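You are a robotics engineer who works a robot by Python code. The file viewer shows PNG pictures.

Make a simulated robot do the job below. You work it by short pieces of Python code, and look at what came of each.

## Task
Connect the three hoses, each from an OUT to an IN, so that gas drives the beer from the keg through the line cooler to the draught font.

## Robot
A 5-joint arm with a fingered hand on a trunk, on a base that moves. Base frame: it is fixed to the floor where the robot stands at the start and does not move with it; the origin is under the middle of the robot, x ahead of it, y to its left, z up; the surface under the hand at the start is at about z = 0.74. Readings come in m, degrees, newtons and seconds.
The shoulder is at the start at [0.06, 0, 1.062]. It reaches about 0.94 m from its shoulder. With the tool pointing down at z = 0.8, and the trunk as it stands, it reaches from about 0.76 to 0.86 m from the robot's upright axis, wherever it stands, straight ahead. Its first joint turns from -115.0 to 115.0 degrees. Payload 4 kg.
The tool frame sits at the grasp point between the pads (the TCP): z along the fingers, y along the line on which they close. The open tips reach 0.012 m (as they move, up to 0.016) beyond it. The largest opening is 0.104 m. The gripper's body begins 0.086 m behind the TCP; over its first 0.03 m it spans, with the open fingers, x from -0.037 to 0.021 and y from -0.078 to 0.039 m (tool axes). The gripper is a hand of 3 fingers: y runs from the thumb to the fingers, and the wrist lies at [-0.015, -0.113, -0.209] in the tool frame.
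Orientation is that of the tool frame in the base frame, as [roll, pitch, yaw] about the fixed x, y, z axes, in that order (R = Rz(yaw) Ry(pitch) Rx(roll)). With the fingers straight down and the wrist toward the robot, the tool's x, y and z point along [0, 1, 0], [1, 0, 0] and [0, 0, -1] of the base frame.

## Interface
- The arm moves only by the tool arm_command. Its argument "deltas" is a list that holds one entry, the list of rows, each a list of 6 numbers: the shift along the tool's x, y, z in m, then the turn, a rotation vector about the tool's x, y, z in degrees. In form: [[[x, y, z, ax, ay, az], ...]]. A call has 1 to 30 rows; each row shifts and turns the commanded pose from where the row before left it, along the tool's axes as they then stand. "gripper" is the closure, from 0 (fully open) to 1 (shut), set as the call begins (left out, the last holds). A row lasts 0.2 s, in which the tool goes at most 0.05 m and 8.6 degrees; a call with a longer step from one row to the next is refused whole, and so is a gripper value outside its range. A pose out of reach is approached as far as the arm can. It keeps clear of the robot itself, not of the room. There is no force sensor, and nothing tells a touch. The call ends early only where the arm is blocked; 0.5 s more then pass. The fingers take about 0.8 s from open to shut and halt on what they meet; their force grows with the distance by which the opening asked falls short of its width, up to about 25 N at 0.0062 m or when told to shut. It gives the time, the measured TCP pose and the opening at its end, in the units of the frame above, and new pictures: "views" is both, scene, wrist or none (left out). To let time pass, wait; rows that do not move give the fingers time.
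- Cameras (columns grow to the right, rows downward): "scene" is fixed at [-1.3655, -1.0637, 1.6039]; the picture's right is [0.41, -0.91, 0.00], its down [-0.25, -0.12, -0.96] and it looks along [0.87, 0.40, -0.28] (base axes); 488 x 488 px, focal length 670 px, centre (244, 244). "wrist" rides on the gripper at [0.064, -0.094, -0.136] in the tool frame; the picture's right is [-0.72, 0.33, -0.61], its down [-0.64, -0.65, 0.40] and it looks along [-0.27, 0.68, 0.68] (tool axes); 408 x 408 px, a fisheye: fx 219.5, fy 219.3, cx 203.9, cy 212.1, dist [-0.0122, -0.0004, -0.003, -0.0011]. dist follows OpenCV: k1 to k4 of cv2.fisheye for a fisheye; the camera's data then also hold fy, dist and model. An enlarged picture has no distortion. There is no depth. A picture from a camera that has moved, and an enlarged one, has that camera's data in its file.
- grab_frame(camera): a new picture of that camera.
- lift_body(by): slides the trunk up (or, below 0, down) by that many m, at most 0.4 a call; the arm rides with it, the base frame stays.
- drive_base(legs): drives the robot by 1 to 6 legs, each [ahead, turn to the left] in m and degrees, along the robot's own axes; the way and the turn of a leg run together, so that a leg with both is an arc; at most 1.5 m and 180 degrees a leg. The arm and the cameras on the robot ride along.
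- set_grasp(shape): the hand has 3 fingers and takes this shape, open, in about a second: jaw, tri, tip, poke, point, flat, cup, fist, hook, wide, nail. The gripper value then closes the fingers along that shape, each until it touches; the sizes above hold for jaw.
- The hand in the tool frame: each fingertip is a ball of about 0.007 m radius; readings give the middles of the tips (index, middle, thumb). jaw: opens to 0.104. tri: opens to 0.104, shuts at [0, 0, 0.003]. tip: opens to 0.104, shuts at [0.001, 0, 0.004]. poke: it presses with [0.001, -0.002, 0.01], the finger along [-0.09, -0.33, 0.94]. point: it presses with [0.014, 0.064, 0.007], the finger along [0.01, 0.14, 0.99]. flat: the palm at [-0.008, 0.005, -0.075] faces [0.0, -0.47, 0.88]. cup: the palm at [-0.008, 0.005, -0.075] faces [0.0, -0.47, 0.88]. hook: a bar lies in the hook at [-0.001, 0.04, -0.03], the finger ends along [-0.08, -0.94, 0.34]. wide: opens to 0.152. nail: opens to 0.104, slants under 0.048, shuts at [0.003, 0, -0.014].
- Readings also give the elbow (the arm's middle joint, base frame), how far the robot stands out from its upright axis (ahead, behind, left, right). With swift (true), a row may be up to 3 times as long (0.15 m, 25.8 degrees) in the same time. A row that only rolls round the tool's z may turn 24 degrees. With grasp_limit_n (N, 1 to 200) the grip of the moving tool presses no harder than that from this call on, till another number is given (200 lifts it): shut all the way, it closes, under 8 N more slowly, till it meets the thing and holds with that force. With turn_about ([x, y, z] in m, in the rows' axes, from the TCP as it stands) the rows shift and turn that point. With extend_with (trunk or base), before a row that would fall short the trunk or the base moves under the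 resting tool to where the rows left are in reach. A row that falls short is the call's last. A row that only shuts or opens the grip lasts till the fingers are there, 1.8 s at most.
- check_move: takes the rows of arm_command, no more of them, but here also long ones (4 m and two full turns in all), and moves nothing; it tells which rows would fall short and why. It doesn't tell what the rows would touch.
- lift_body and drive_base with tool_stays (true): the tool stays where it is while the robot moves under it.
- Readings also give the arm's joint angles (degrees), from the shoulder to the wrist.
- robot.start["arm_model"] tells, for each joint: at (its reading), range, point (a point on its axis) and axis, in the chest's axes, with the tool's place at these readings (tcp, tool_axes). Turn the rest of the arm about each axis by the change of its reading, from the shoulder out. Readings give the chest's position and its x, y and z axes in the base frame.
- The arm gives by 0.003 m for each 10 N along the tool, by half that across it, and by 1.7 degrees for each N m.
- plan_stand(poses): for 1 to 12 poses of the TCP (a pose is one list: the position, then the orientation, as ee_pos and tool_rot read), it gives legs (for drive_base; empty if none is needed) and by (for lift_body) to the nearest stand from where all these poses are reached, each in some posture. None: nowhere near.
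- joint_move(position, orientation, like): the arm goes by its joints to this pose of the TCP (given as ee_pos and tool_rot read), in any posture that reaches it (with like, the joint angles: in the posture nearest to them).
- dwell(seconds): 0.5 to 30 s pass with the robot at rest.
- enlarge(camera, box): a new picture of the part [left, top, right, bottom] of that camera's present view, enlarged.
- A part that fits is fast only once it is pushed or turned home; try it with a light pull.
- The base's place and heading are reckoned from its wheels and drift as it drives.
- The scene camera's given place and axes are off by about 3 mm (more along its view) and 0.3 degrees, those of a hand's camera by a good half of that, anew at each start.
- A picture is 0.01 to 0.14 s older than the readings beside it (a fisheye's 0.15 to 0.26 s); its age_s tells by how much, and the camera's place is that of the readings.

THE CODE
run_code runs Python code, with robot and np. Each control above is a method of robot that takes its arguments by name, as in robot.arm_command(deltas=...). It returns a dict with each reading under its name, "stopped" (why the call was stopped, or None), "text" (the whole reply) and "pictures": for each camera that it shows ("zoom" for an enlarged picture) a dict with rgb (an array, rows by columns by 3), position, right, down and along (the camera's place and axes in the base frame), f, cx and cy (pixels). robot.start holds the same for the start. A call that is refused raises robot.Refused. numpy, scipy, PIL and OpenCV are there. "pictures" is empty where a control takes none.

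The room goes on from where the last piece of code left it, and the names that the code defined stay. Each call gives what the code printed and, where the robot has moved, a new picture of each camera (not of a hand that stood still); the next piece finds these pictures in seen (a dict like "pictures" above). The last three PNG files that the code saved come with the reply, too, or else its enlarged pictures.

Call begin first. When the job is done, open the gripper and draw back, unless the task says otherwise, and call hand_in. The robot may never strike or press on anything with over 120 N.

Request:
begin()

```text
The code runs in /workdir/runs/start0.
t: 0.0
ee_pos: [0.3905, -0.1986, 1.0194]
tool_rot: [-180.0, -0.6, 56.0]
opening: 0.1035
shape: jaw
fingertips: [[0.0068, 0.0579, 0.0031], [-0.0113, 0.0584, 0.0048], [0.0, -0.0598, 0.0017]]
joint angles: [33.4, -13.2, 0.0, 138.1, 0.0, 18.1, 0.8]
elbow: [0.0218, 0.0216, 1.3992]
trunk travel left (down, up): [-0.575, 0.415]
robot x, y, heading: [0.0009, -0.0011, 0.2]
stands out: [0.453, 0.286, 0.326, 0.326]
chest position: [-0.0, -0.0004, 1.0625]
chest axes: [[1.0, 0.0, 0.0], [0.0, 1.0, -0.0001], [0.0, 0.0001, 1.0]]
at 0 s; pictures: scene, wrist
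```

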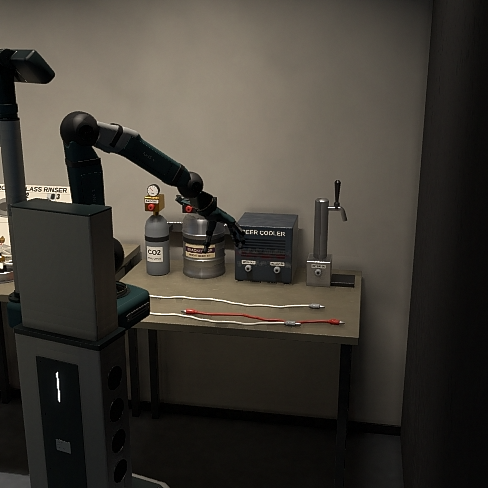

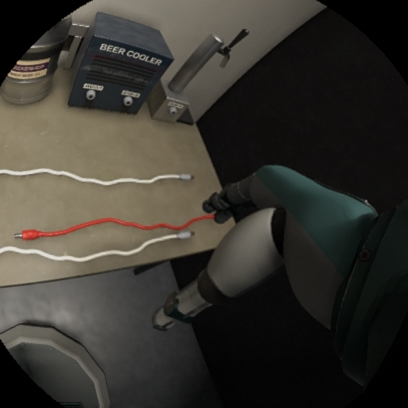

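```python
import json
print({k:v for k,v in robot.start.items() if k not in ('pictures',)})
from PIL import Image
def save(p,name,scale=1):
    im=Image.fromarray(p['rgb'])
    if scale!=1: im=im.resize((int(im.width*scale),int(im.height*scale)),Image.LANCZOS)
    im.save(name)
r=robot.enlarge(camera='scene',box=[130,170,250,290]); save(r['pictures']['zoom'],'a.png'); 
print({k:v for k,v in r['pictures']['zoom'].items() if k!='rgb'}, r['pictures']['zoom']['rgb'].shape)
r=robot.enlarge(camera='scene',box=[230,170,360,300]); save(r['pictures']['zoom'],'b.png')
r=robot.enlarge(camera='scene',box=[130,170,370,410]); save(r['pictures']['zoom'],'c.png')
```

```text
{'stopped': None, 'text': 't: 0.0\nee_pos: [0.3905, -0.1986, 1.0194]\ntool_rot: [-180.0, -0.6, 56.0]\nopening: 0.1035\nshape: jaw\nfingertips: [[0.0068, 0.0579, 0.0031], [-0.0113, 0.0584, 0.0048], [0.0, -0.0598, 0.0017]]\njoint angles: [33.4, -13.2, 0.0, 138.1, 0.0, 18.1, 0.8]\nelbow: [0.0218, 0.0216, 1.3992]\ntrunk travel left (down, up): [-0.575, 0.415]\nrobot x, y, heading: [0.0009, -0.0011, 0.2]\nstands out: [0.453, 0.286, 0.326, 0.326]\nchest position: [-0.0, -0.0004, 1.0625]\nchest axes: [[1.0, 0.0, 0.0], [0.0, 1.0, -0.0001], [0.0, 0.0001, 1.0]]', 't': 0.0, 'ee_pos': [0.3905, -0.1986, 1.0194], 'tool_rot': [-180.0, -0.6, 56.0], 'opening': 0.1035, 'shape': 'jaw', 'fingertips': [[0.0068, 0.0579, 0.0031], [-0.0113, 0.0584, 0.0048], [0.0, -0.0598, 0.0017]], 'joint angles': [33.4, -13.2, 0.0, 138.1, 0.0, 18.1, 0.8], 'elbow': [0.0218, 0.0216, 1.3992], 'trunk travel left (down, up)': [-0.575, 0.415], 'robot x, y, heading': [0.0009, -0.0011, 0.2], 'stands out': [0.453, 0.286, 0.326, 0.326], 'chest position': [-0.0, -0.0004, 1.0625], 'chest axes': [[1.0, 0.0, 0.0], [0.0, 1.0, -0.0001], [0.0, 0.0001, 1.0]], 'arm_model':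 {'at': [33.38, -13.18, 0.0, 138.11, 0.0, 18.07, 0.81], 'range': [[-112.0, 112.0], [-18.0, 155.0], [0.0, 0.0], [2.0, 147.0], [0.0, 0.0], [-115.0, 115.0], [-172.0, 172.0]], 'point': [[0.06, -0.0001, -0.0999], [0.06, -0.0001, 0.0001], [0.0406, 0.0127, 0.0992], [0.0258, 0.0225, 0.339], [0.1213, -0.0405, 0.3047], [0.2864, -0.1492, 0.1666], [0.3216, -0.1724, 0.1107]], 'axis': [[0.0, 0.0001, -1.0], [0.5502, 0.835, 0.0], [0.0, 0.0, 0.0], [0.5502, 0.835, 0.0], [0.0, 0.0, 0.0], [0.5502, 0.835, 0.0], [0.5025, -0.3311, -0.7987]], 'slides': [False, False, False, False, False, False, False], 'tcp': [0.3899, -0.1987, -0.0425], 'tool_axes': [[0.5596, 0.8287, 0.0086], [0.8287, -0.5596, -0.0001], [0.0047, 0.0072, -1.0]]}}
{'position': array([-1.3655, -1.0637,  1.6039]), 'right': array([ 0.4131, -0.9107,  0.    ]), 'down': array([-0.2543, -0.1154, -0.9602]), 'along': array([ 0.8744,  0.3967, -0.2793]), 'f': 2726.2, 'cx': 463.6, 'cy': 300.9, 'age_s': 0.083} (488, 488, 3)
at 0 s; pictures: a.png, b.png, c.png
```

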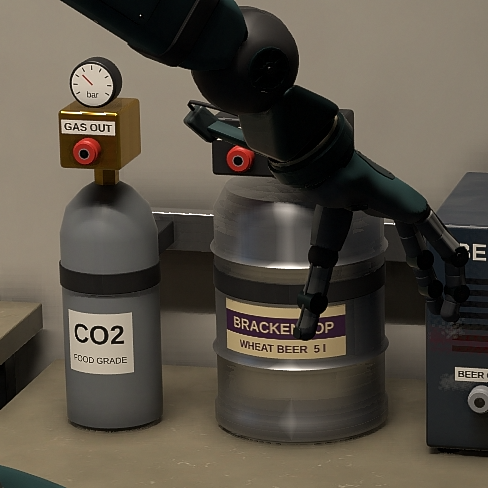

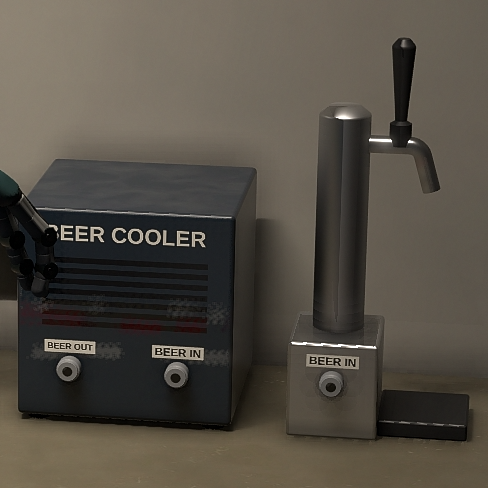

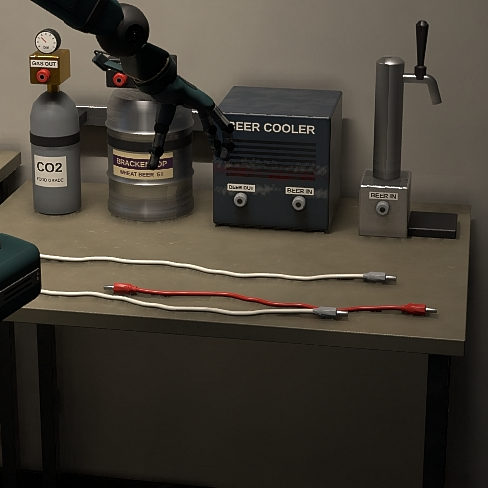

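```python
import cv2
from scipy.spatial.transform import Rotation as Rot
from scipy.optimize import least_squares
np.set_printoptions(precision=4,suppress=True,linewidth=150)
def ray(p,u,v):
    if p.get('dist') is not None and p.get('model','')!='' and 'dist' in p:
        K=np.array([[p['f'],0,p['cx']],[0,p['fy'],p['cy']],[0,0,1]])
        xd=(u-p['cx'])/p['f']; yd=(v-p['cy'])/p['fy']; td=np.hypot(xd,yd); k=p['dist']; t=td
        for _ in range(30): t=td/(1+k[0]*t**2+k[1]*t**4+k[2]*t**6+k[3]*t**8)
        s=np.sin(t)/max(td,1e-9)
        d=np.array(p['right'])*xd*s+np.array(p['down'])*yd*s+np.array(p['along'])*np.cos(t)
    else:
        d=np.array(p['right'])*(u-p['cx'])/p['f']+np.array(p['down'])*(v-p['cy'])/p['f']+np.array(p['along'])
    return np.array(p['position']),d/np.linalg.norm(d)
def proj(p,X):
    d=np.array(X)-np.array(p['position']); x,y,z=d@p['right'],d@p['down'],d@p['along']
    if 'dist' in p and p['dist'] is not None:
        r=np.hypot(x,y); t=np.arctan2(r,z); k=p['dist']; td=t*(1+k[0]*t**2+k[1]*t**4+k[2]*t**6+k[3]*t**8)
        return np.array([p['cx']+p['f']*td*x/max(r,1e-9),p['cy']+p['fy']*td*y/max(r,1e-9)])
    return np.array([p['cx']+p['f']*x/z,p['cy']+p['f']*y/z])
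def onz(p,u,v,z=0.74):
    o,d=ray(p,u,v); return o+d*(z-o[2])/d[2]
def tri(rays):
    A=np.zeros((3,3));b=np.zeros(3)
    for o,d in rays:
        M=np.eye(3)-np.outer(d,d);A+=M;b+=M@o
    X=np.linalg.solve(A,b)
    return X,np.array([np.linalg.norm(np.cross(X-o,d)) for o,d in rays])
S=robot.start['pictures']['scene'];W=robot.start['pictures']['wrist']
print({k:v for k,v in W.items() if k!='rgb'})
C=r['pictures']['zoom']
for n,(u,v) in dict(tabFR=(464,343),tabBR=(470,213),tabF=(10,311),w1R=(378,277),w2R=(328,314),redR=(415,309),redL=(123,289),coolFL=(213,227),coolFR=(328,233),fontFL=(359,236),fontFR=(406,238),keg=(150,219),co2=(57,215)).items():
    print(n,onz(C,u,v))
for n,a,b in [('coolOut',(240,199),(91,95)),('coolIn',(298,203),(128,101)),('font',(382,208),(173,111)),('w1R',(378,277),(185,177)),('w2R',(328,314),(184,235)),('redL',(123,289),(30,235))]:
    print(n,tri([ray(C,*a),ray(W,*b)]))
save(W,'w.png',2)
```

```text
{'position': array([ 0.3456, -0.0948,  1.1558]), 'right': array([-0.1346, -0.7829,  0.6074]), 'down': array([-0.8979, -0.1629, -0.409 ]), 'along': array([ 0.4192, -0.6004, -0.6811]), 'f': 219.5, 'cx': 203.9, 'cy': 212.1, 'fy': 219.3, 'dist': array([-0.0122, -0.0004, -0.003 , -0.0011]), 'model': 'fisheye', 'age_s': 0.169}
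tabFR [ 0.5269 -0.5947  0.74  ]
tabBR [ 1.1325 -0.4431  0.74  ]
tabF [0.3458 0.1061 0.74  ]
w1R [ 0.7335 -0.3876  0.74  ]
w2R [ 0.5465 -0.366   0.74  ]
redR [ 0.624  -0.4872  0.74  ]
redL [ 0.5041 -0.0146  0.74  ]
coolFL [ 0.8499 -0.0194  0.74  ]
coolFR [ 0.9085 -0.2305  0.74  ]
fontFL [ 0.9168 -0.289   0.74  ]
fontFR [ 0.9425 -0.3722  0.74  ]
keg [0.8416 0.1114 0.74  ]
co2 [0.7877 0.2878 0.74  ]
coolOut (array([ 0.8166, -0.0901,  0.8155]), array([0.0002, 0.0002]))
coolIn (array([ 0.849 , -0.1921,  0.8115]), array([0.0007, 0.0007]))
font (array([ 0.8918, -0.3394,  0.8085]), array([0.0014, 0.0014]))
w1R (array([ 0.6929, -0.3998,  0.7553]), array([0.0015, 0.0015]))
w2R (array([ 0.5194, -0.3764,  0.7528]), array([0.0007, 0.0007]))
redL (array([ 0.4714, -0.037 ,  0.7561]), array([0.0036, 0.0036]))
at 0 s; pictures: w.png
```

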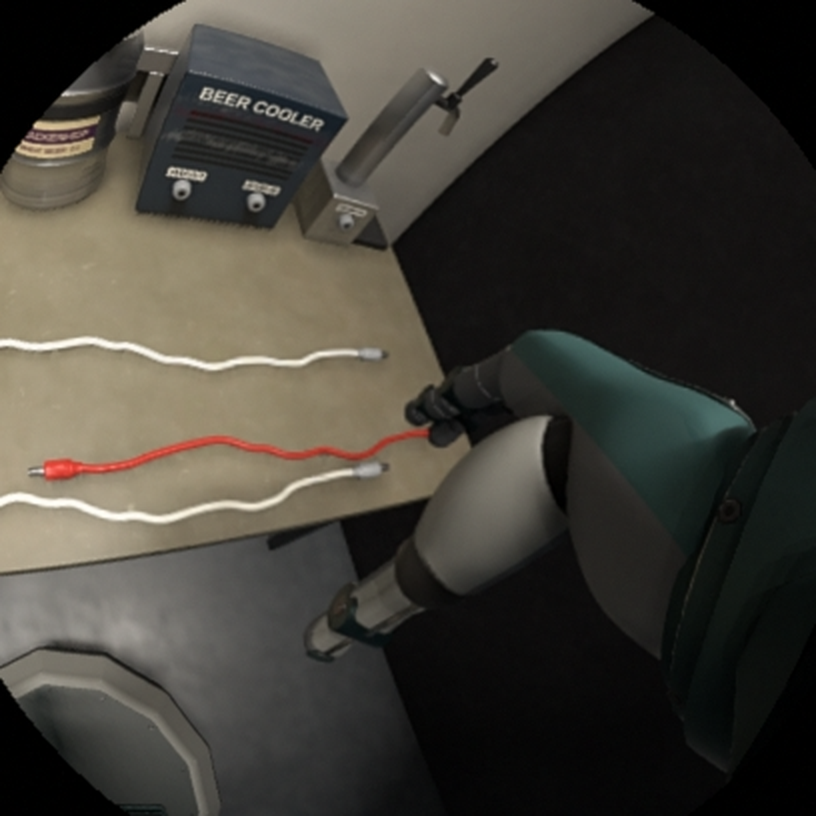

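```python
AM=robot.start['arm_model']
JI=[0,1,3,5,6]
RNG=np.array([AM['range'][i] for i in JI])
def fk_chest(q):  # q 5 joints deg
    R=np.eye(3);t=np.zeros(3)
    for k,i in enumerate(JI):
        a=np.array(AM['axis'][i]);a=a/np.linalg.norm(a);p=np.array(AM['point'][i])
        Ri=Rot.from_rotvec(a*np.radians(q[k]-AM['at'][i])).as_matrix()
        t=t+R@(p-Ri@p);R=R@Ri
    T=np.array(AM['tool_axes']).T
    T=Rot.from_matrix(T).as_matrix()
    return R@np.array(AM['tcp'])+t,R@T
ST=dict(robot.start)
def upd(r):
    global ST
    if 'ee_pos' in r: ST=r
    return r
def chest(st=None):
    st=st or ST
    return np.array(st['chest position']),Rot.from_matrix(np.array(st['chest axes']).T).as_matrix()
def fk(q,ch=None):
    c,Rc=ch or chest();p,R=fk_chest(q);return c+Rc@p,Rc@R
def curq(st=None):
    st=st or ST;return np.array([st['joint angles'][i] for i in JI])
def cur(st=None):
    st=st or ST;return np.array(st['ee_pos']),Rot.from_euler('xyz',st['tool_rot'],degrees=True).as_matrix()
print(fk(curq()),cur())
r=robot.enlarge(camera='scene',box=[275,285,355,345]); save(r['pictures']['zoom'],'a.png');Z1=r['pictures']['zoom']
r=robot.enlarge(camera='scene',box=[262,235,342,295]); save(r['pictures']['zoom'],'b.png');Z2=r['pictures']['zoom']
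r=robot.enlarge(camera='wrist',box=[150,160,230,250]); save(r['pictures']['zoom'],'c.png');Z3=r['pictures']['zoom']
print({k:v for k,v in Z3.items() if k!='rgb'})
```

```text
(array([ 0.3898, -0.1992,  1.0202]), array([[ 0.5598,  0.8286,  0.0047],
       [ 0.8286, -0.5598,  0.007 ],
       [ 0.0084, -0.0001, -1.    ]])) (array([ 0.3905, -0.1986,  1.0194]), array([[ 0.5592,  0.829 ,  0.0059],
       [ 0.829 , -0.5592,  0.0087],
       [ 0.0105, -0.    , -0.9999]]))
{'position': array([ 0.3456, -0.0948,  1.1558]), 'right': array([-0.1346, -0.7829,  0.6074]), 'down': array([-0.8979, -0.1629, -0.409 ]), 'along': array([ 0.4192, -0.6004, -0.6811]), 'f': 958.0, 'cx': 268.1, 'cy': 237.0, 'age_s': 0.169}
at 0 s; pictures: a.png, b.png, c.png
```

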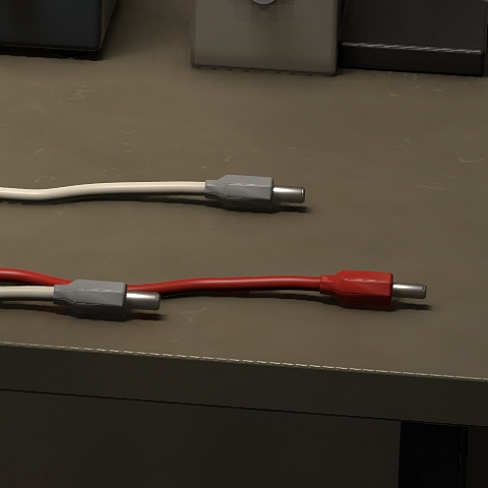

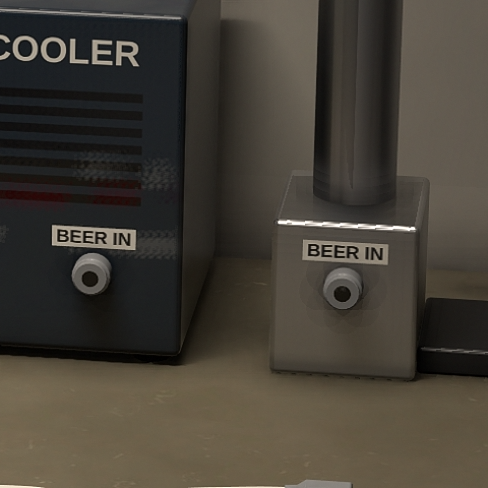

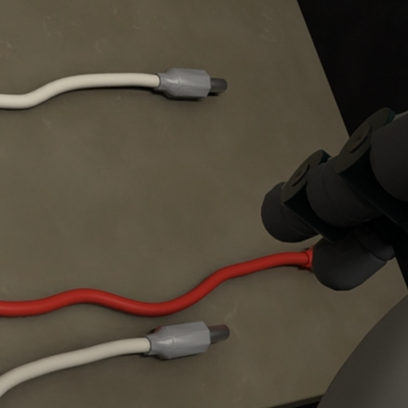

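```python
def ik_pr(pos,S,rho,q0=None,ch=None):
    # S = sum of pitch joints (180: roll axis straight down; 143: fingers down), rho = roll joint
    q0=curq() if q0 is None else q0
    def f(x): return fk([x[0],x[1],x[2],S-x[1]-x[2],rho],ch)[0]-pos
    s=least_squares(f,[q0[0],q0[1],min(max(q0[2],10),145)],xtol=1e-10,ftol=1e-12)
    x=s.x;q=np.array([x[0],x[1],x[2],S-x[1]-x[2],rho])
    return q,np.linalg.norm(s.fun)
def inrange(q,m=0): return bool(np.all(q>=RNG[:,0]+m) and np.all(q<=RNG[:,1]-m))
def rows_from(poses,start):
    p,R=start;rows=[]
    for P,Q in poses:
        rows.append([float(v) for v in list(R.T@(P-p))+list(np.degrees(Rot.from_matrix(R.T@Q).as_rotvec()))]);p,R=P,Q
    return rows
def brief(r):
    print('t',r['t'],'pos',r['ee_pos'],'rot',r['tool_rot'],'open',r['opening'],'q',curq(r),'chest',r['chest position'],'base',r['robot x, y, heading'],'STOPPED '+str(r['stopped']) if r['stopped'] else '')
def path_pr(pos,S,rho,step=0.03,astep=6,check=True):
    p0,R0=cur();q=curq();S0=q[1]+q[2]+q[3];r0=q[4];pos=np.array(pos,float)
    q1,e=ik_pr(pos,S,rho)
    n=int(np.ceil(max(np.linalg.norm(pos-p0)/step,(abs(S-S0)+abs(rho-r0)+abs(q1[0]-q[0]))/astep,1)))
    poses=[]
    for i in range(1,n+1):
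        s=i/n
        q,e=ik_pr(p0+(pos-p0)*s,S0+(S-S0)*s,r0+(rho-r0)*s,q)
        if check and (e>1e-3 or not inrange(q)): raise ValueError(f'unreachable at {s:.2f} q={q} e={e}')
        poses.append(fk(q))
    return poses
def run(poses,gripper=None,views=None,**kw):
    rows=rows_from(poses,cur());r=None
    for i in range(0,len(rows),30):
        a=dict(deltas=[rows[i:i+30]],**kw)
        if gripper is not None:a['gripper']=gripper
        if views and i+30>=len(rows):a['views']=views
        r=upd(robot.arm_command(**a))
        if r['stopped']: print(r['text']);break
    p,R=cur();P,Q=poses[-1]
    brief(r);print('  err mm',(p-P)*1000,'deg',np.degrees(Rot.from_matrix(R@Q.T).as_rotvec()))
    return r
def go(pos,S,rho,step=0.03,astep=6,**kw): return run(path_pr(pos,S,rho,step,astep),**kw)
print(ik_pr(np.array([0.5,0.1,1.05]),143,0))
r=go([0.48,0.15,1.05],135,0,views='both')
print(r['text'])
P1=r['pictures']
save(P1['wrist'],'w.png',2)
r=robot.enlarge(camera='scene',box=[130,170,250,290]); save(r['pictures']['zoom'],'a.png');Z4=r['pictures']['zoom']
```

```text
(array([-10.9404,  -4.3212, 124.2544,  23.0668,   0.    ]), np.float64(2.92082910206082e-11))
Traceback (most recent call last):
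  File "code4", line 40, in <module>
    r=go([0.48,0.15,1.05],135,0,views='both')
  File "code4", line 38, in go
    def go(pos,S,rho,step=0.03,astep=6,**kw): return run(path_pr(pos,S,rho,step,astep),**kw)
                                                         ~~~~~~~^^^^^^^^^^^^^^^^^^^^^^
  File "code4", line 24, in path_pr
    if check and (e>1e-3 or not inrange(q)): raise ValueError(f'unreachable at {s:.2f} q={q} e={e}')
                                             ^^^^^^^^^^^^^^^^^^^^^^^^^^^^^^^^^^^^^^^^^^^^^^^^^^^^^^^
ValueError: unreachable at 0.31 q=[ 16.6424 -18.1308 141.4993  17.1699   0.5538] e=8.304412068549091e-12
at 0 s; pictures: none, as the robot has not moved
```

```python
go([0.5,-0.12,1.05],140,0)
r=go([0.5,0.17,1.05],135,0,views='both')
print(r['text'])
P1=r['pictures']
save(P1['wrist'],'w.png',2)
r=robot.enlarge(camera='scene',box=[130,170,250,290]); save(r['pictures']['zoom'],'a.png');Z4=r['pictures']['zoom']
```

```text
t 1.6 pos [0.4983, -0.1212, 1.0503] rot [177.0, 0.2, 72.9] open 0.1035 q [ 17.4  -5.  126.   19.   -0.3] chest [0.0001, -0.0004, 1.0625] base [0.0009, -0.0011, 0.2] 
  err mm [-1.6992 -1.1993  0.3003] deg [-0.1919  0.0582  0.0038]
t 4.1 pos [0.5023, 0.1703, 1.0515] rot [172.1, -0.1, 109.1] open 0.1035 q [-19.2  -3.9 126.5  12.5   0.2] chest [-0.0001, -0.0005, 1.0625] base [0.0009, -0.0011, 0.2] 
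  err mm [2.3    0.3008 1.5008] deg [ 0.0612  0.1207 -0.2409]
t: 4.1
ee_pos: [0.5023, 0.1703, 1.0515]
tool_rot: [172.1, -0.1, 109.1]
opening: 0.1035
shape: jaw
fingertips: [[0.0068, 0.0579, 0.0031], [-0.0113, 0.0584, 0.0048], [0.0, -0.0598, 0.0017]]
joint angles: [-19.2, -3.9, 0.0, 126.5, 0.0, 12.5, 0.2]
elbow: [0.0722, 0.0069, 1.4015]
joints allow a turn about the tool's z of: [0.0, 0.0]
trunk travel left (down, up): [-0.575, 0.415]
robot x, y, heading: [0.0009, -0.0011, 0.2]
stands out: [0.578, 0.286, 0.326, 0.326]
chest position: [-0.0001, -0.0005, 1.0625]
chest axes: [[1.0, 0.0, 0.0001], [0.0, 1.0, 0.0], [-0.0001, 0.0, 1.0]]
at 4 s; pictures: scene, wrist, w.png, a.png
```

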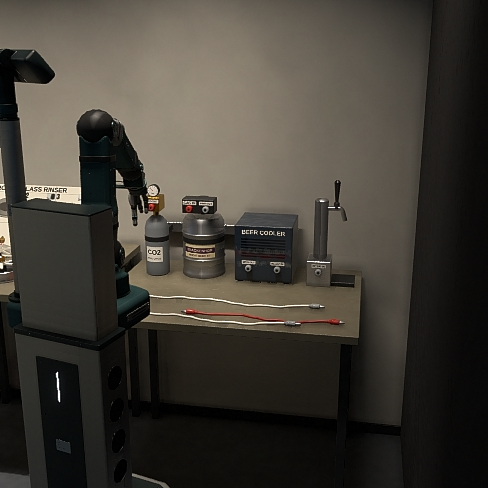

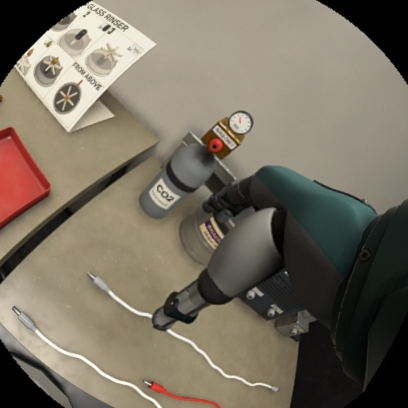

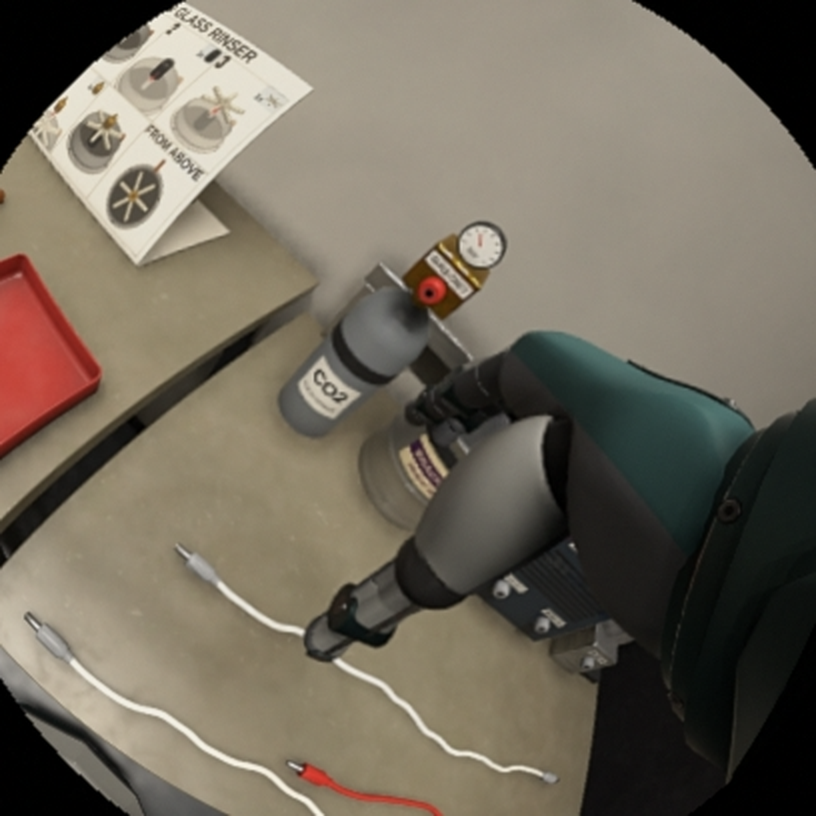

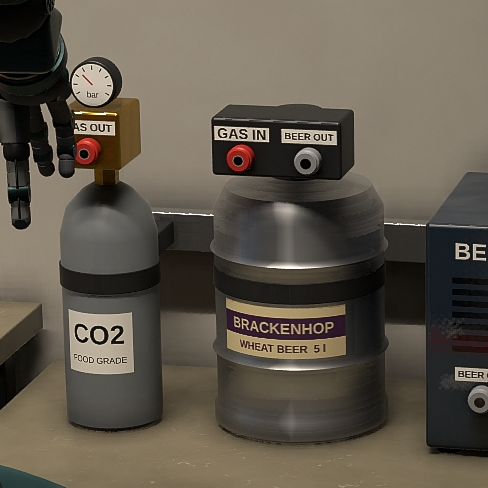

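```python
def zoom(cam,box,name=None):
    r=robot.enlarge(camera=cam,box=[float(b) for b in box]);p=r['pictures']['zoom']
    if name: save(p,name)
    return p
def zoomat(cam,X,half,name=None):
    p=S if cam=='scene' else robot.grab_frame(camera='wrist')['pictures']['wrist']
    u,v=proj(p,X);n=p['rgb'].shape[0]
    u=min(max(u,half),n-half);v=min(max(v,half),n-half)
    return zoom(cam,[round(u-half),round(v-half),round(u+half),round(v+half)],name)
def tile(ps,name,scale=1):
    ims=[p['rgb'] if isinstance(p,dict) else p for p in ps];h=max(i.shape[0] for i in ims)
    im=np.hstack([np.pad(i,((0,h-i.shape[0]),(0,0),(0,0))) for i in ims])
    save({'rgb':im},name,scale)
A1=zoom('wrist',[185,110,255,180],'a.png');A2=zoom('wrist',[65,250,135,320],'b.png');A3=zoom('wrist',[0,285,70,355],'c.png')
for a in (A1,A2,A3): print({k:v for k,v in a.items() if k!='rgb'})
W1=P1['wrist']
print('w1L',onz(W1,100,283,0.755),'w2L',onz(W1,26,320,0.755),'redL',onz(W1,157,387,0.755))
print('gasout',tri([ray(Z4,86,152),ray(W1,215,146)]))
```

```text
{'position': array([0.3755, 0.1935, 1.1727]), 'right': array([ 0.4615, -0.6034,  0.6504]), 'down': array([-0.3499, -0.7974, -0.4916]), 'along': array([ 0.8153, -0.0007, -0.5791]), 'f': 1110.3, 'cx': 112.8, 'cy': 571.7, 'age_s': 0.17}
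{'position': array([0.3755, 0.1935, 1.1727]), 'right': array([ 0.4615, -0.6034,  0.6504]), 'down': array([-0.3499, -0.7974, -0.4916]), 'along': array([ 0.8153, -0.0007, -0.5791]), 'f': 818.0, 'cx': 676.8, 'cy': -133.3, 'age_s': 0.17}
{'position': array([0.3755, 0.1935, 1.1727]), 'right': array([ 0.4615, -0.6034,  0.6504]), 'down': array([-0.3499, -0.7974, -0.4916]), 'along': array([ 0.8153, -0.0007, -0.5791]), 'f': 234.2, 'cx': 502.1, 'cy': -94.5, 'age_s': 0.17}
w1L [0.5414 0.2051 0.755 ] w2L [0.3727 0.2284 0.755 ] redL [ 0.4764 -0.0262  0.755 ]
gasout (array([0.7323, 0.2737, 1.0283]), array([0.003, 0.003]))
at 4 s; pictures: a.png, b.png, c.png
```

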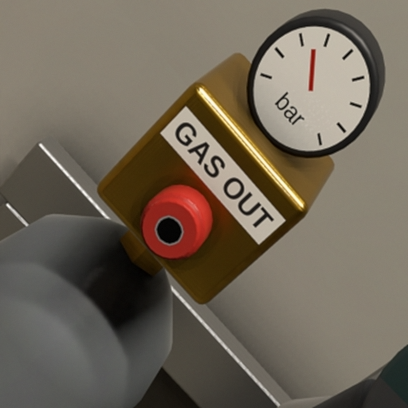

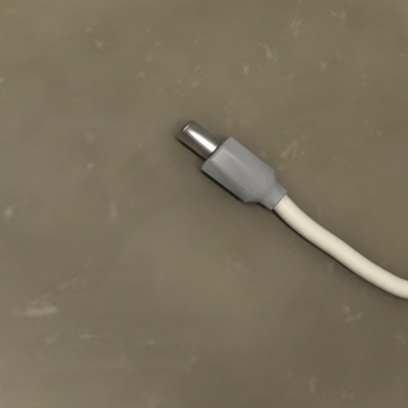

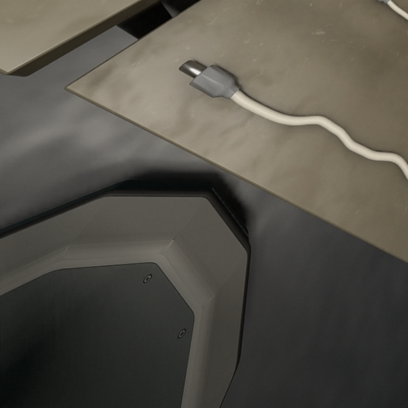

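```python
from scipy import ndimage as ndi
def hole(p,u,v,rad=14,show=None):
    g=p['rgb'].astype(float).max(axis=2);g=ndi.gaussian_filter(g,0.7)
    h,w=g.shape;yy,xx=np.mgrid[:h,:w]
    m=(xx-u)**2+(yy-v)**2<rad**2
    gs=ndi.gaussian_filter(g,2.5);i=np.argmin(np.where(m,gs,999));v0,u0=divmod(i,w)
    lo=gs[v0,u0]
    m2=(xx-u0)**2+(yy-v0)**2<(2*rad)**2
    thr=lo+0.4*(np.percentile(g[m2],80)-lo)
    lab,n=ndi.label((g<thr));b=lab==lab[v0,u0]
    return xx[b].mean()+0.5,yy[b].mean()+0.5,int(b.sum())
SOCK0=dict(gasout=[0.735,0.273,1.028],gasin=[0.76,0.13,1.03],kegout=[0.775,0.07,1.03],coolout=[0.8166,-0.0901,0.8155],coolin=[0.849,-0.1921,0.8115],font=[0.8918,-0.3394,0.8085])
go([0.52,0.02,1.08],125,0)
OBS={k:[] for k in SOCK0}
SZ={}
ims=[]
for k,X in SOCK0.items():
    p=zoomat('scene',X,20);SZ[k]=p;ims.append(p)
tile(ims[:3],'a.png');tile(ims[3:],'b.png')
W2=robot.grab_frame(camera='wrist')['pictures']['wrist'];save(W2,'w.png',2)
```

```text
t 6.3 pos [0.5216, 0.0198, 1.078] rot [162.0, 0.1, 90.8] open 0.1035 q [ -0.7 -11.2 134.    2.3  -0.1] chest [-0.0, -0.0004, 1.0625] base [0.0009, -0.0011, 0.2] 
  err mm [ 1.6    -0.1997 -1.9993] deg [-0.1064  0.0036  0.1251]
at 6 s; pictures: scene, wrist, a.png, b.png, w.png
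```

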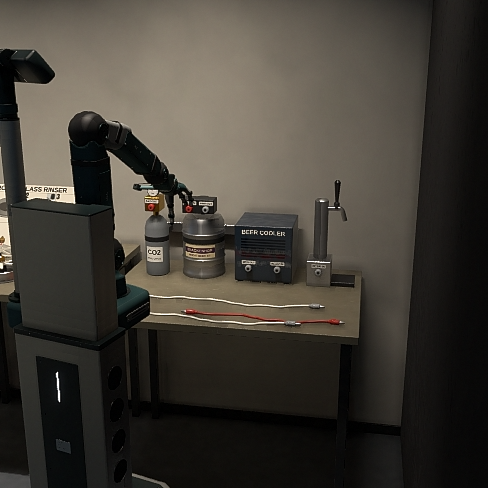

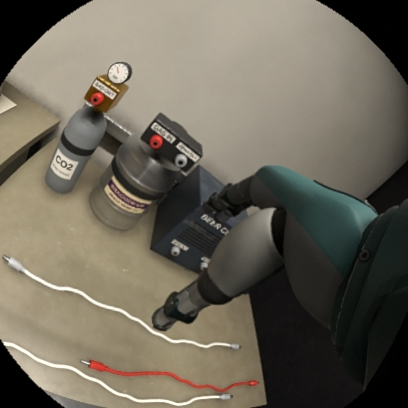

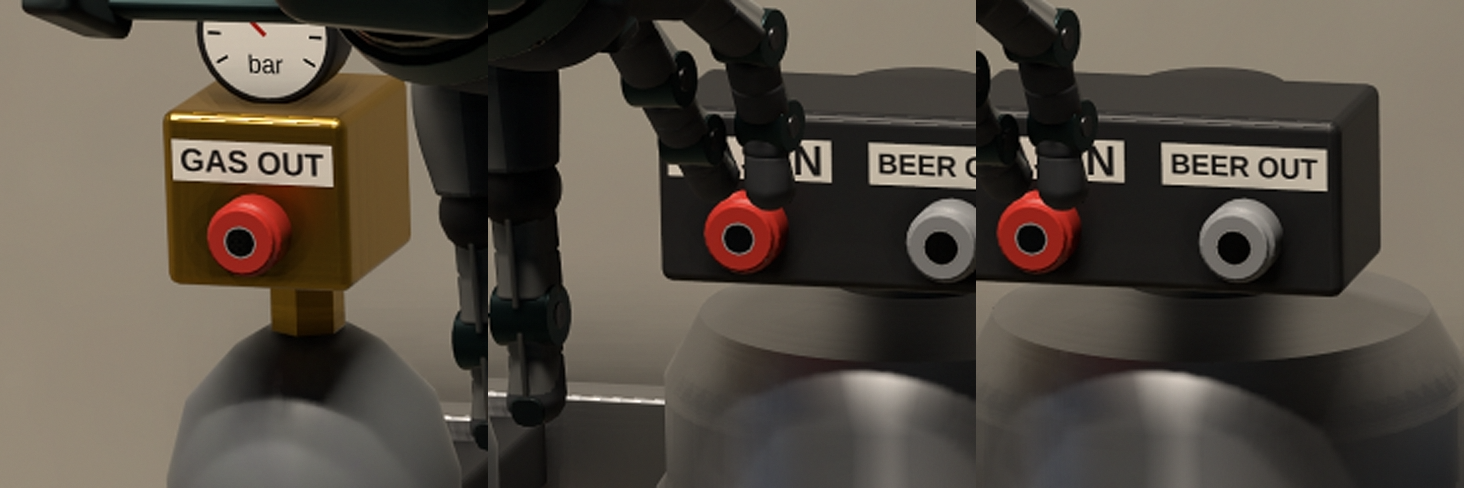

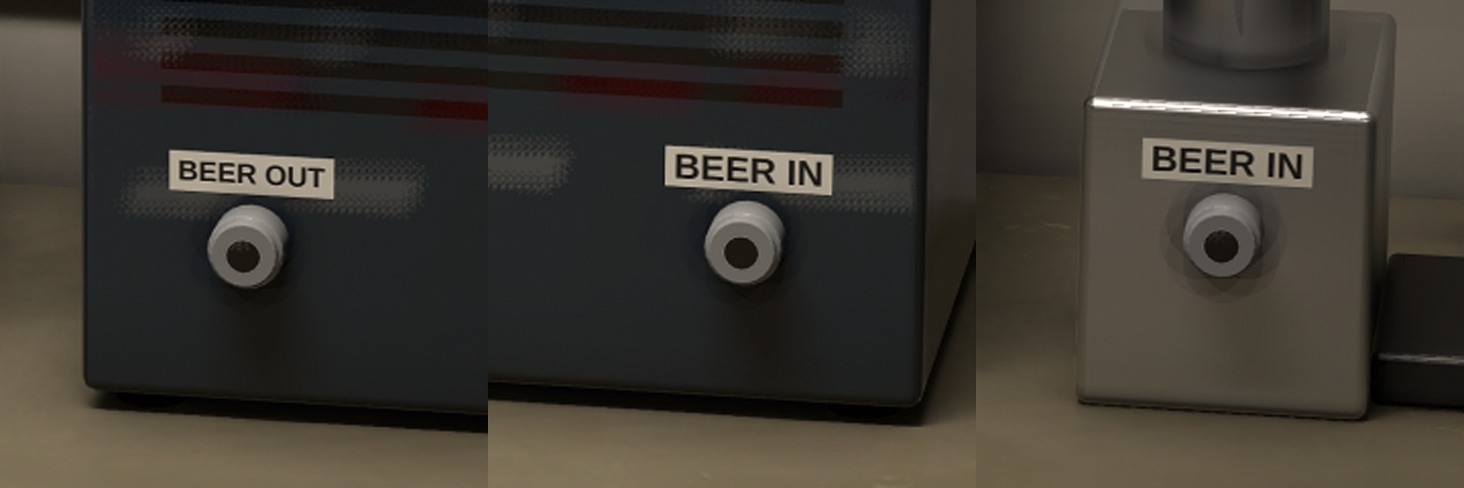

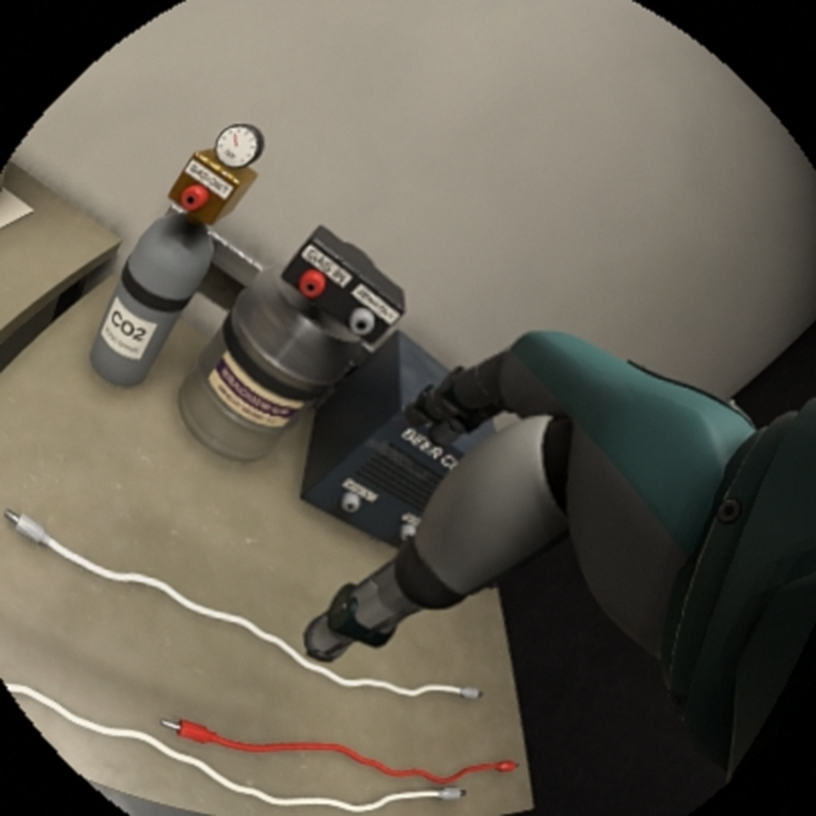

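```python
guess=dict(gasout=(240,242),gasin=(738-488,238),kegout=(1234-976,247),coolout=(243,256),coolin=(741-488,253),font=(1221-976,246))
SH={}
for k,(u,v) in guess.items():
    h=hole(SZ[k],u,v,16);SH[k]=h;print(k,h)
WOBS=[]
def wobs(names,est,half=30,fname=None):
    ims=[]
    Wp=robot.grab_frame(camera='wrist')['pictures']['wrist']
    for k in names:
        u,v=proj(Wp,est[k])
        if not(half<u<408-half and half<v<408-half): print('out',k,u,v);continue
        p=zoom('wrist',[round(u-half),round(v-half),round(u+half),round(v+half)])
        u,v=proj(p,est[k])
        # closest dark blob ringed by bright
        g=p['rgb'].astype(float).max(axis=2)
        d=np.linalg.norm(np.array(est[k])-p['position']);rp=0.0045*p['f']/d
        dog=ndi.gaussian_filter(g,rp*1.6)-ndi.gaussian_filter(g,rp*0.6)
        yy,xx=np.mgrid[:g.shape[0],:g.shape[1]]
        gs=ndi.gaussian_filter(g,rp*0.4)
        dog[((xx-u)**2+(yy-v)**2>(0.02*p['f']/d)**2)|(gs>50)]=-99
        v0,u0=np.unravel_index(np.argmax(dog),dog.shape)
        h=hole(p,u0,v0,rp)
        WOBS.append(dict(k=k,p=p,uv=h[:2],n=h[2],pose=cur(),base=ST['robot x, y, heading']))
        im=p['rgb'].copy();cv2.drawMarker(im,(int(h[0]),int(h[1])),(0,255,0),cv2.MARKER_CROSS,10,1);ims.append(im)
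        print(len(WOBS)-1,k,np.round(h,1),'pred',np.round([u,v],1),'exp area',round(np.pi*rp**2))
    if fname and ims: tile(ims,fname)
est={k:np.array(v) for k,v in SOCK0.items()}
for k,uv in dict(gasout=(96,99.5),gasin=(155.5,143.5),kegout=(180,161.5),coolout=(175,252)).items():
    X,e=tri([ray(SZ[k],*SH[k][:2]),ray(W2,*uv)]);print(k,X,e);est[k]=X
wobs(['gasout','gasin','kegout','coolout'],est,fname='a.png')
go([0.6,-0.15,1.06],130,0)
wobs(['gasout','gasin','kegout','coolout'],est,fname='b.png')
go([0.66,-0.3,0.93],135,0)
wobs(['kegout','coolout','coolin','font'],est,fname='c.png')
```

```text
gasout (np.float64(239.94873949579832), np.float64(242.790756302521), 595)
gasin (np.float64(250.3327868852459), np.float64(239.10983606557377), 610)
kegout (np.float64(257.85207823960883), np.float64(248.03789731051344), 818)
coolout (np.float64(243.18992248062017), np.float64(256.9250645994832), 774)
coolin (np.float64(253.2354758961681), np.float64(253.23918417799752), 809)
font (np.float64(245.40326481257557), np.float64(246.88210399032647), 827)
gasout [0.7045 0.2533 1.0385] [0.003 0.003]
gasin [0.7609 0.1279 1.0299] [0.0008 0.0008]
kegout [0.7862 0.0716 1.0267] [0.0012 0.0012]
coolout [ 0.8326 -0.0831  0.8055] [0.0005 0.0005]
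0 gasout [248.  243.2 393. ] pred [242.5 239.7] exp area 259
1 gasin [215.2 225.7 576. ] pred [217.9 223. ] exp area 591
2 kegout [216.7 227.9 741. ] pred [215.1 216.2] exp area 642
3 coolout [   246.4    152.3 101251. ] pred [211.  194.7] exp area 336
t 8.2 pos [0.5986, -0.1479, 1.0593] rot [166.9, -0.2, 73.0] open 0.1035 q [ 16.9   7.4 114.5   8.1   0.3] chest [-0.0002, -0.0003, 1.0625] base [0.0009, -0.0011, 0.2] 
  err mm [-1.3993  2.0991 -0.7001] deg [ 0.1611 -0.1547  0.0274]
out gasout -39.30920355636607 54.55761665238862
out gasin 23.37757755805484 69.49340328315287
4 kegout [287.9 281.3 438. ] pred [260.7 257.4] exp area 128
5 coolout [  254.2   137.3 82203. ] pred [223.7 208.7] exp area 316
t 10.0 pos [0.6597, -0.3011, 0.9301] rot [172.2, 0.0, 62.1] open 0.1035 q [28.  36.1 92.7  6.4 -0.1] chest [-0.0002, -0.0004, 1.0626] base [0.0009, -0.0011, 0.2] 
  err mm [-0.2988 -1.1013  0.0992] deg [ 0.0983  0.1879 -0.0765]
out kegout -17.46324508801851 3.1304647618442516
out coolout 14.127213929309079 135.11144948555264
6 coolin [256.4 236.4 563. ] pred [238.6 227. ] exp area 372
7 font [226.1 228.8 530. ] pred [218.8 213.9] exp area 657
at 10 s; pictures: scene, wrist, a.png, b.png, c.png
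```

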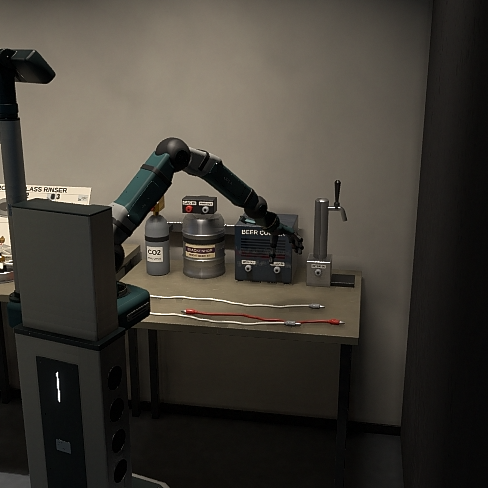

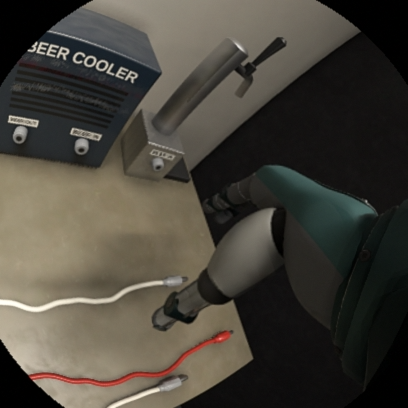

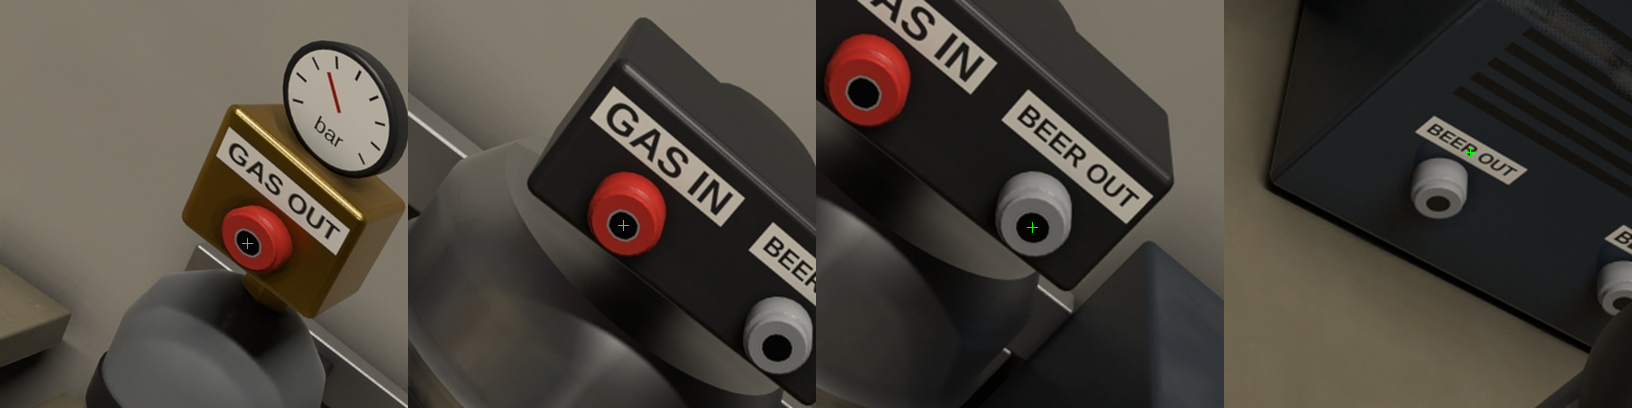

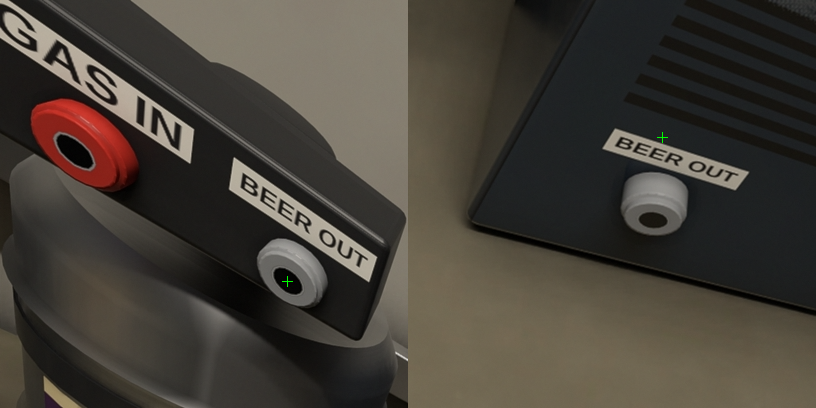

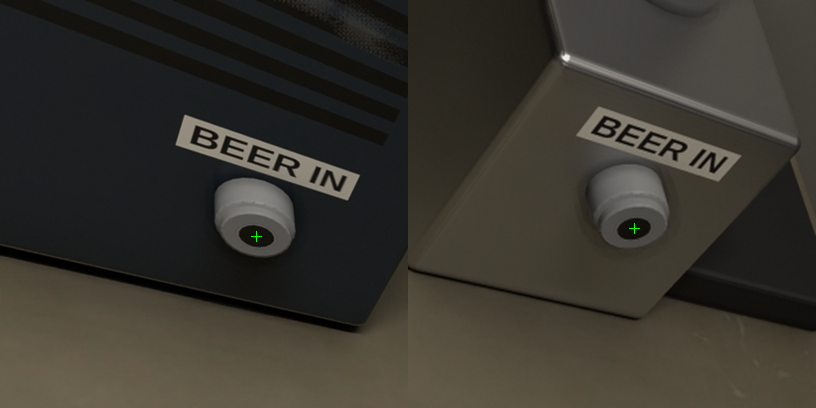

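```python
for i,(u,v) in {3:(1438-1224,204),5:(653-408,220)}.items():
    h=hole(WOBS[i]['p'],u,v,8);WOBS[i]['uv']=h[:2];print(h)
def addobs(k,p,u,v,rad=9,pose=None):
    h=hole(p,u,v,rad);WOBS.append(dict(k=k,p=p,uv=h[:2],n=h[2],pose=pose or cur(),base=ST['robot x, y, heading']));print(k,h)
def pose_from_cam(p): return None
addobs('gasin',WOBS[4]['p'],74,151,14,WOBS[4]['pose'])
addobs('gasout',A1,169,231,10,cur(P1r) if 'P1r' in dir() else (np.array([0.5023, 0.1703, 1.0515]),Rot.from_euler('xyz',[172.1,-0.1,109.1],degrees=True).as_matrix()))
def solve_simple():
    for k in est:
        rs=[ray(o['p'],*o['uv']) for o in WOBS if o['k']==k]
        X,e=tri(rs+[ray(SZ[k],*SH[k][:2])]);est[k]=X
        print(k,X,e*1000, tri(rs) if len(rs)>1 else '')
solve_simple()
Wp=robot.grab_frame(camera='wrist')['pictures']['wrist']
B1=zoom('wrist',[145,255,205,315]);B2=zoom('wrist',[190,308,250,368]);B3=zoom('wrist',[145,348,205,408]);tile([B1,B2,B3],'a.png')
SP={}
for k,(u,v) in dict(w1R=(316,306),w2R=(292,324),redR=(335,322),redL=(190,312)).items():
    SP[k]=zoom('scene',[u-20,v-20,u+20,v+20])
tile([SP['w1R'],SP['w2R']],'b.png');tile([SP['redR'],SP['redL']],'c.png')
```

```text
(np.float64(214.2562724014337), np.float64(203.75448028673836), 279)
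(np.float64(245.03709198813056), np.float64(220.2566765578635), 337)
gasin (np.float64(74.60782865583457), np.float64(151.62998522895126), 677)
gasout (np.float64(169.1594827586207), np.float64(230.75), 464)
gasout [0.7325 0.2716 1.0264] [4.8549 3.3355 3.6585] (array([0.7575, 0.2797, 1.0144]), array([0.0011, 0.0011]))
gasin [0.7736 0.1289 1.0246] [1.2351 6.2296 5.9322] (array([0.7879, 0.1312, 1.0169]), array([0.0008, 0.0008]))
kegout [0.7854 0.0669 1.0259] [2.4318 5.7709 4.3006] (array([0.8036, 0.0681, 1.0168]), array([0.0007, 0.0007]))
coolout [ 0.8277 -0.0874  0.8077] [2.2315 4.3661 2.2877] (array([ 0.8469, -0.0932,  0.7899]), array([0.0007, 0.0007]))
coolin [ 0.847  -0.196   0.8107] [2.0134 2.0134] 
font [ 0.8879 -0.3423  0.8077] [0.0077 0.0077]
at 10 s; pictures: a.png, b.png, c.png
```

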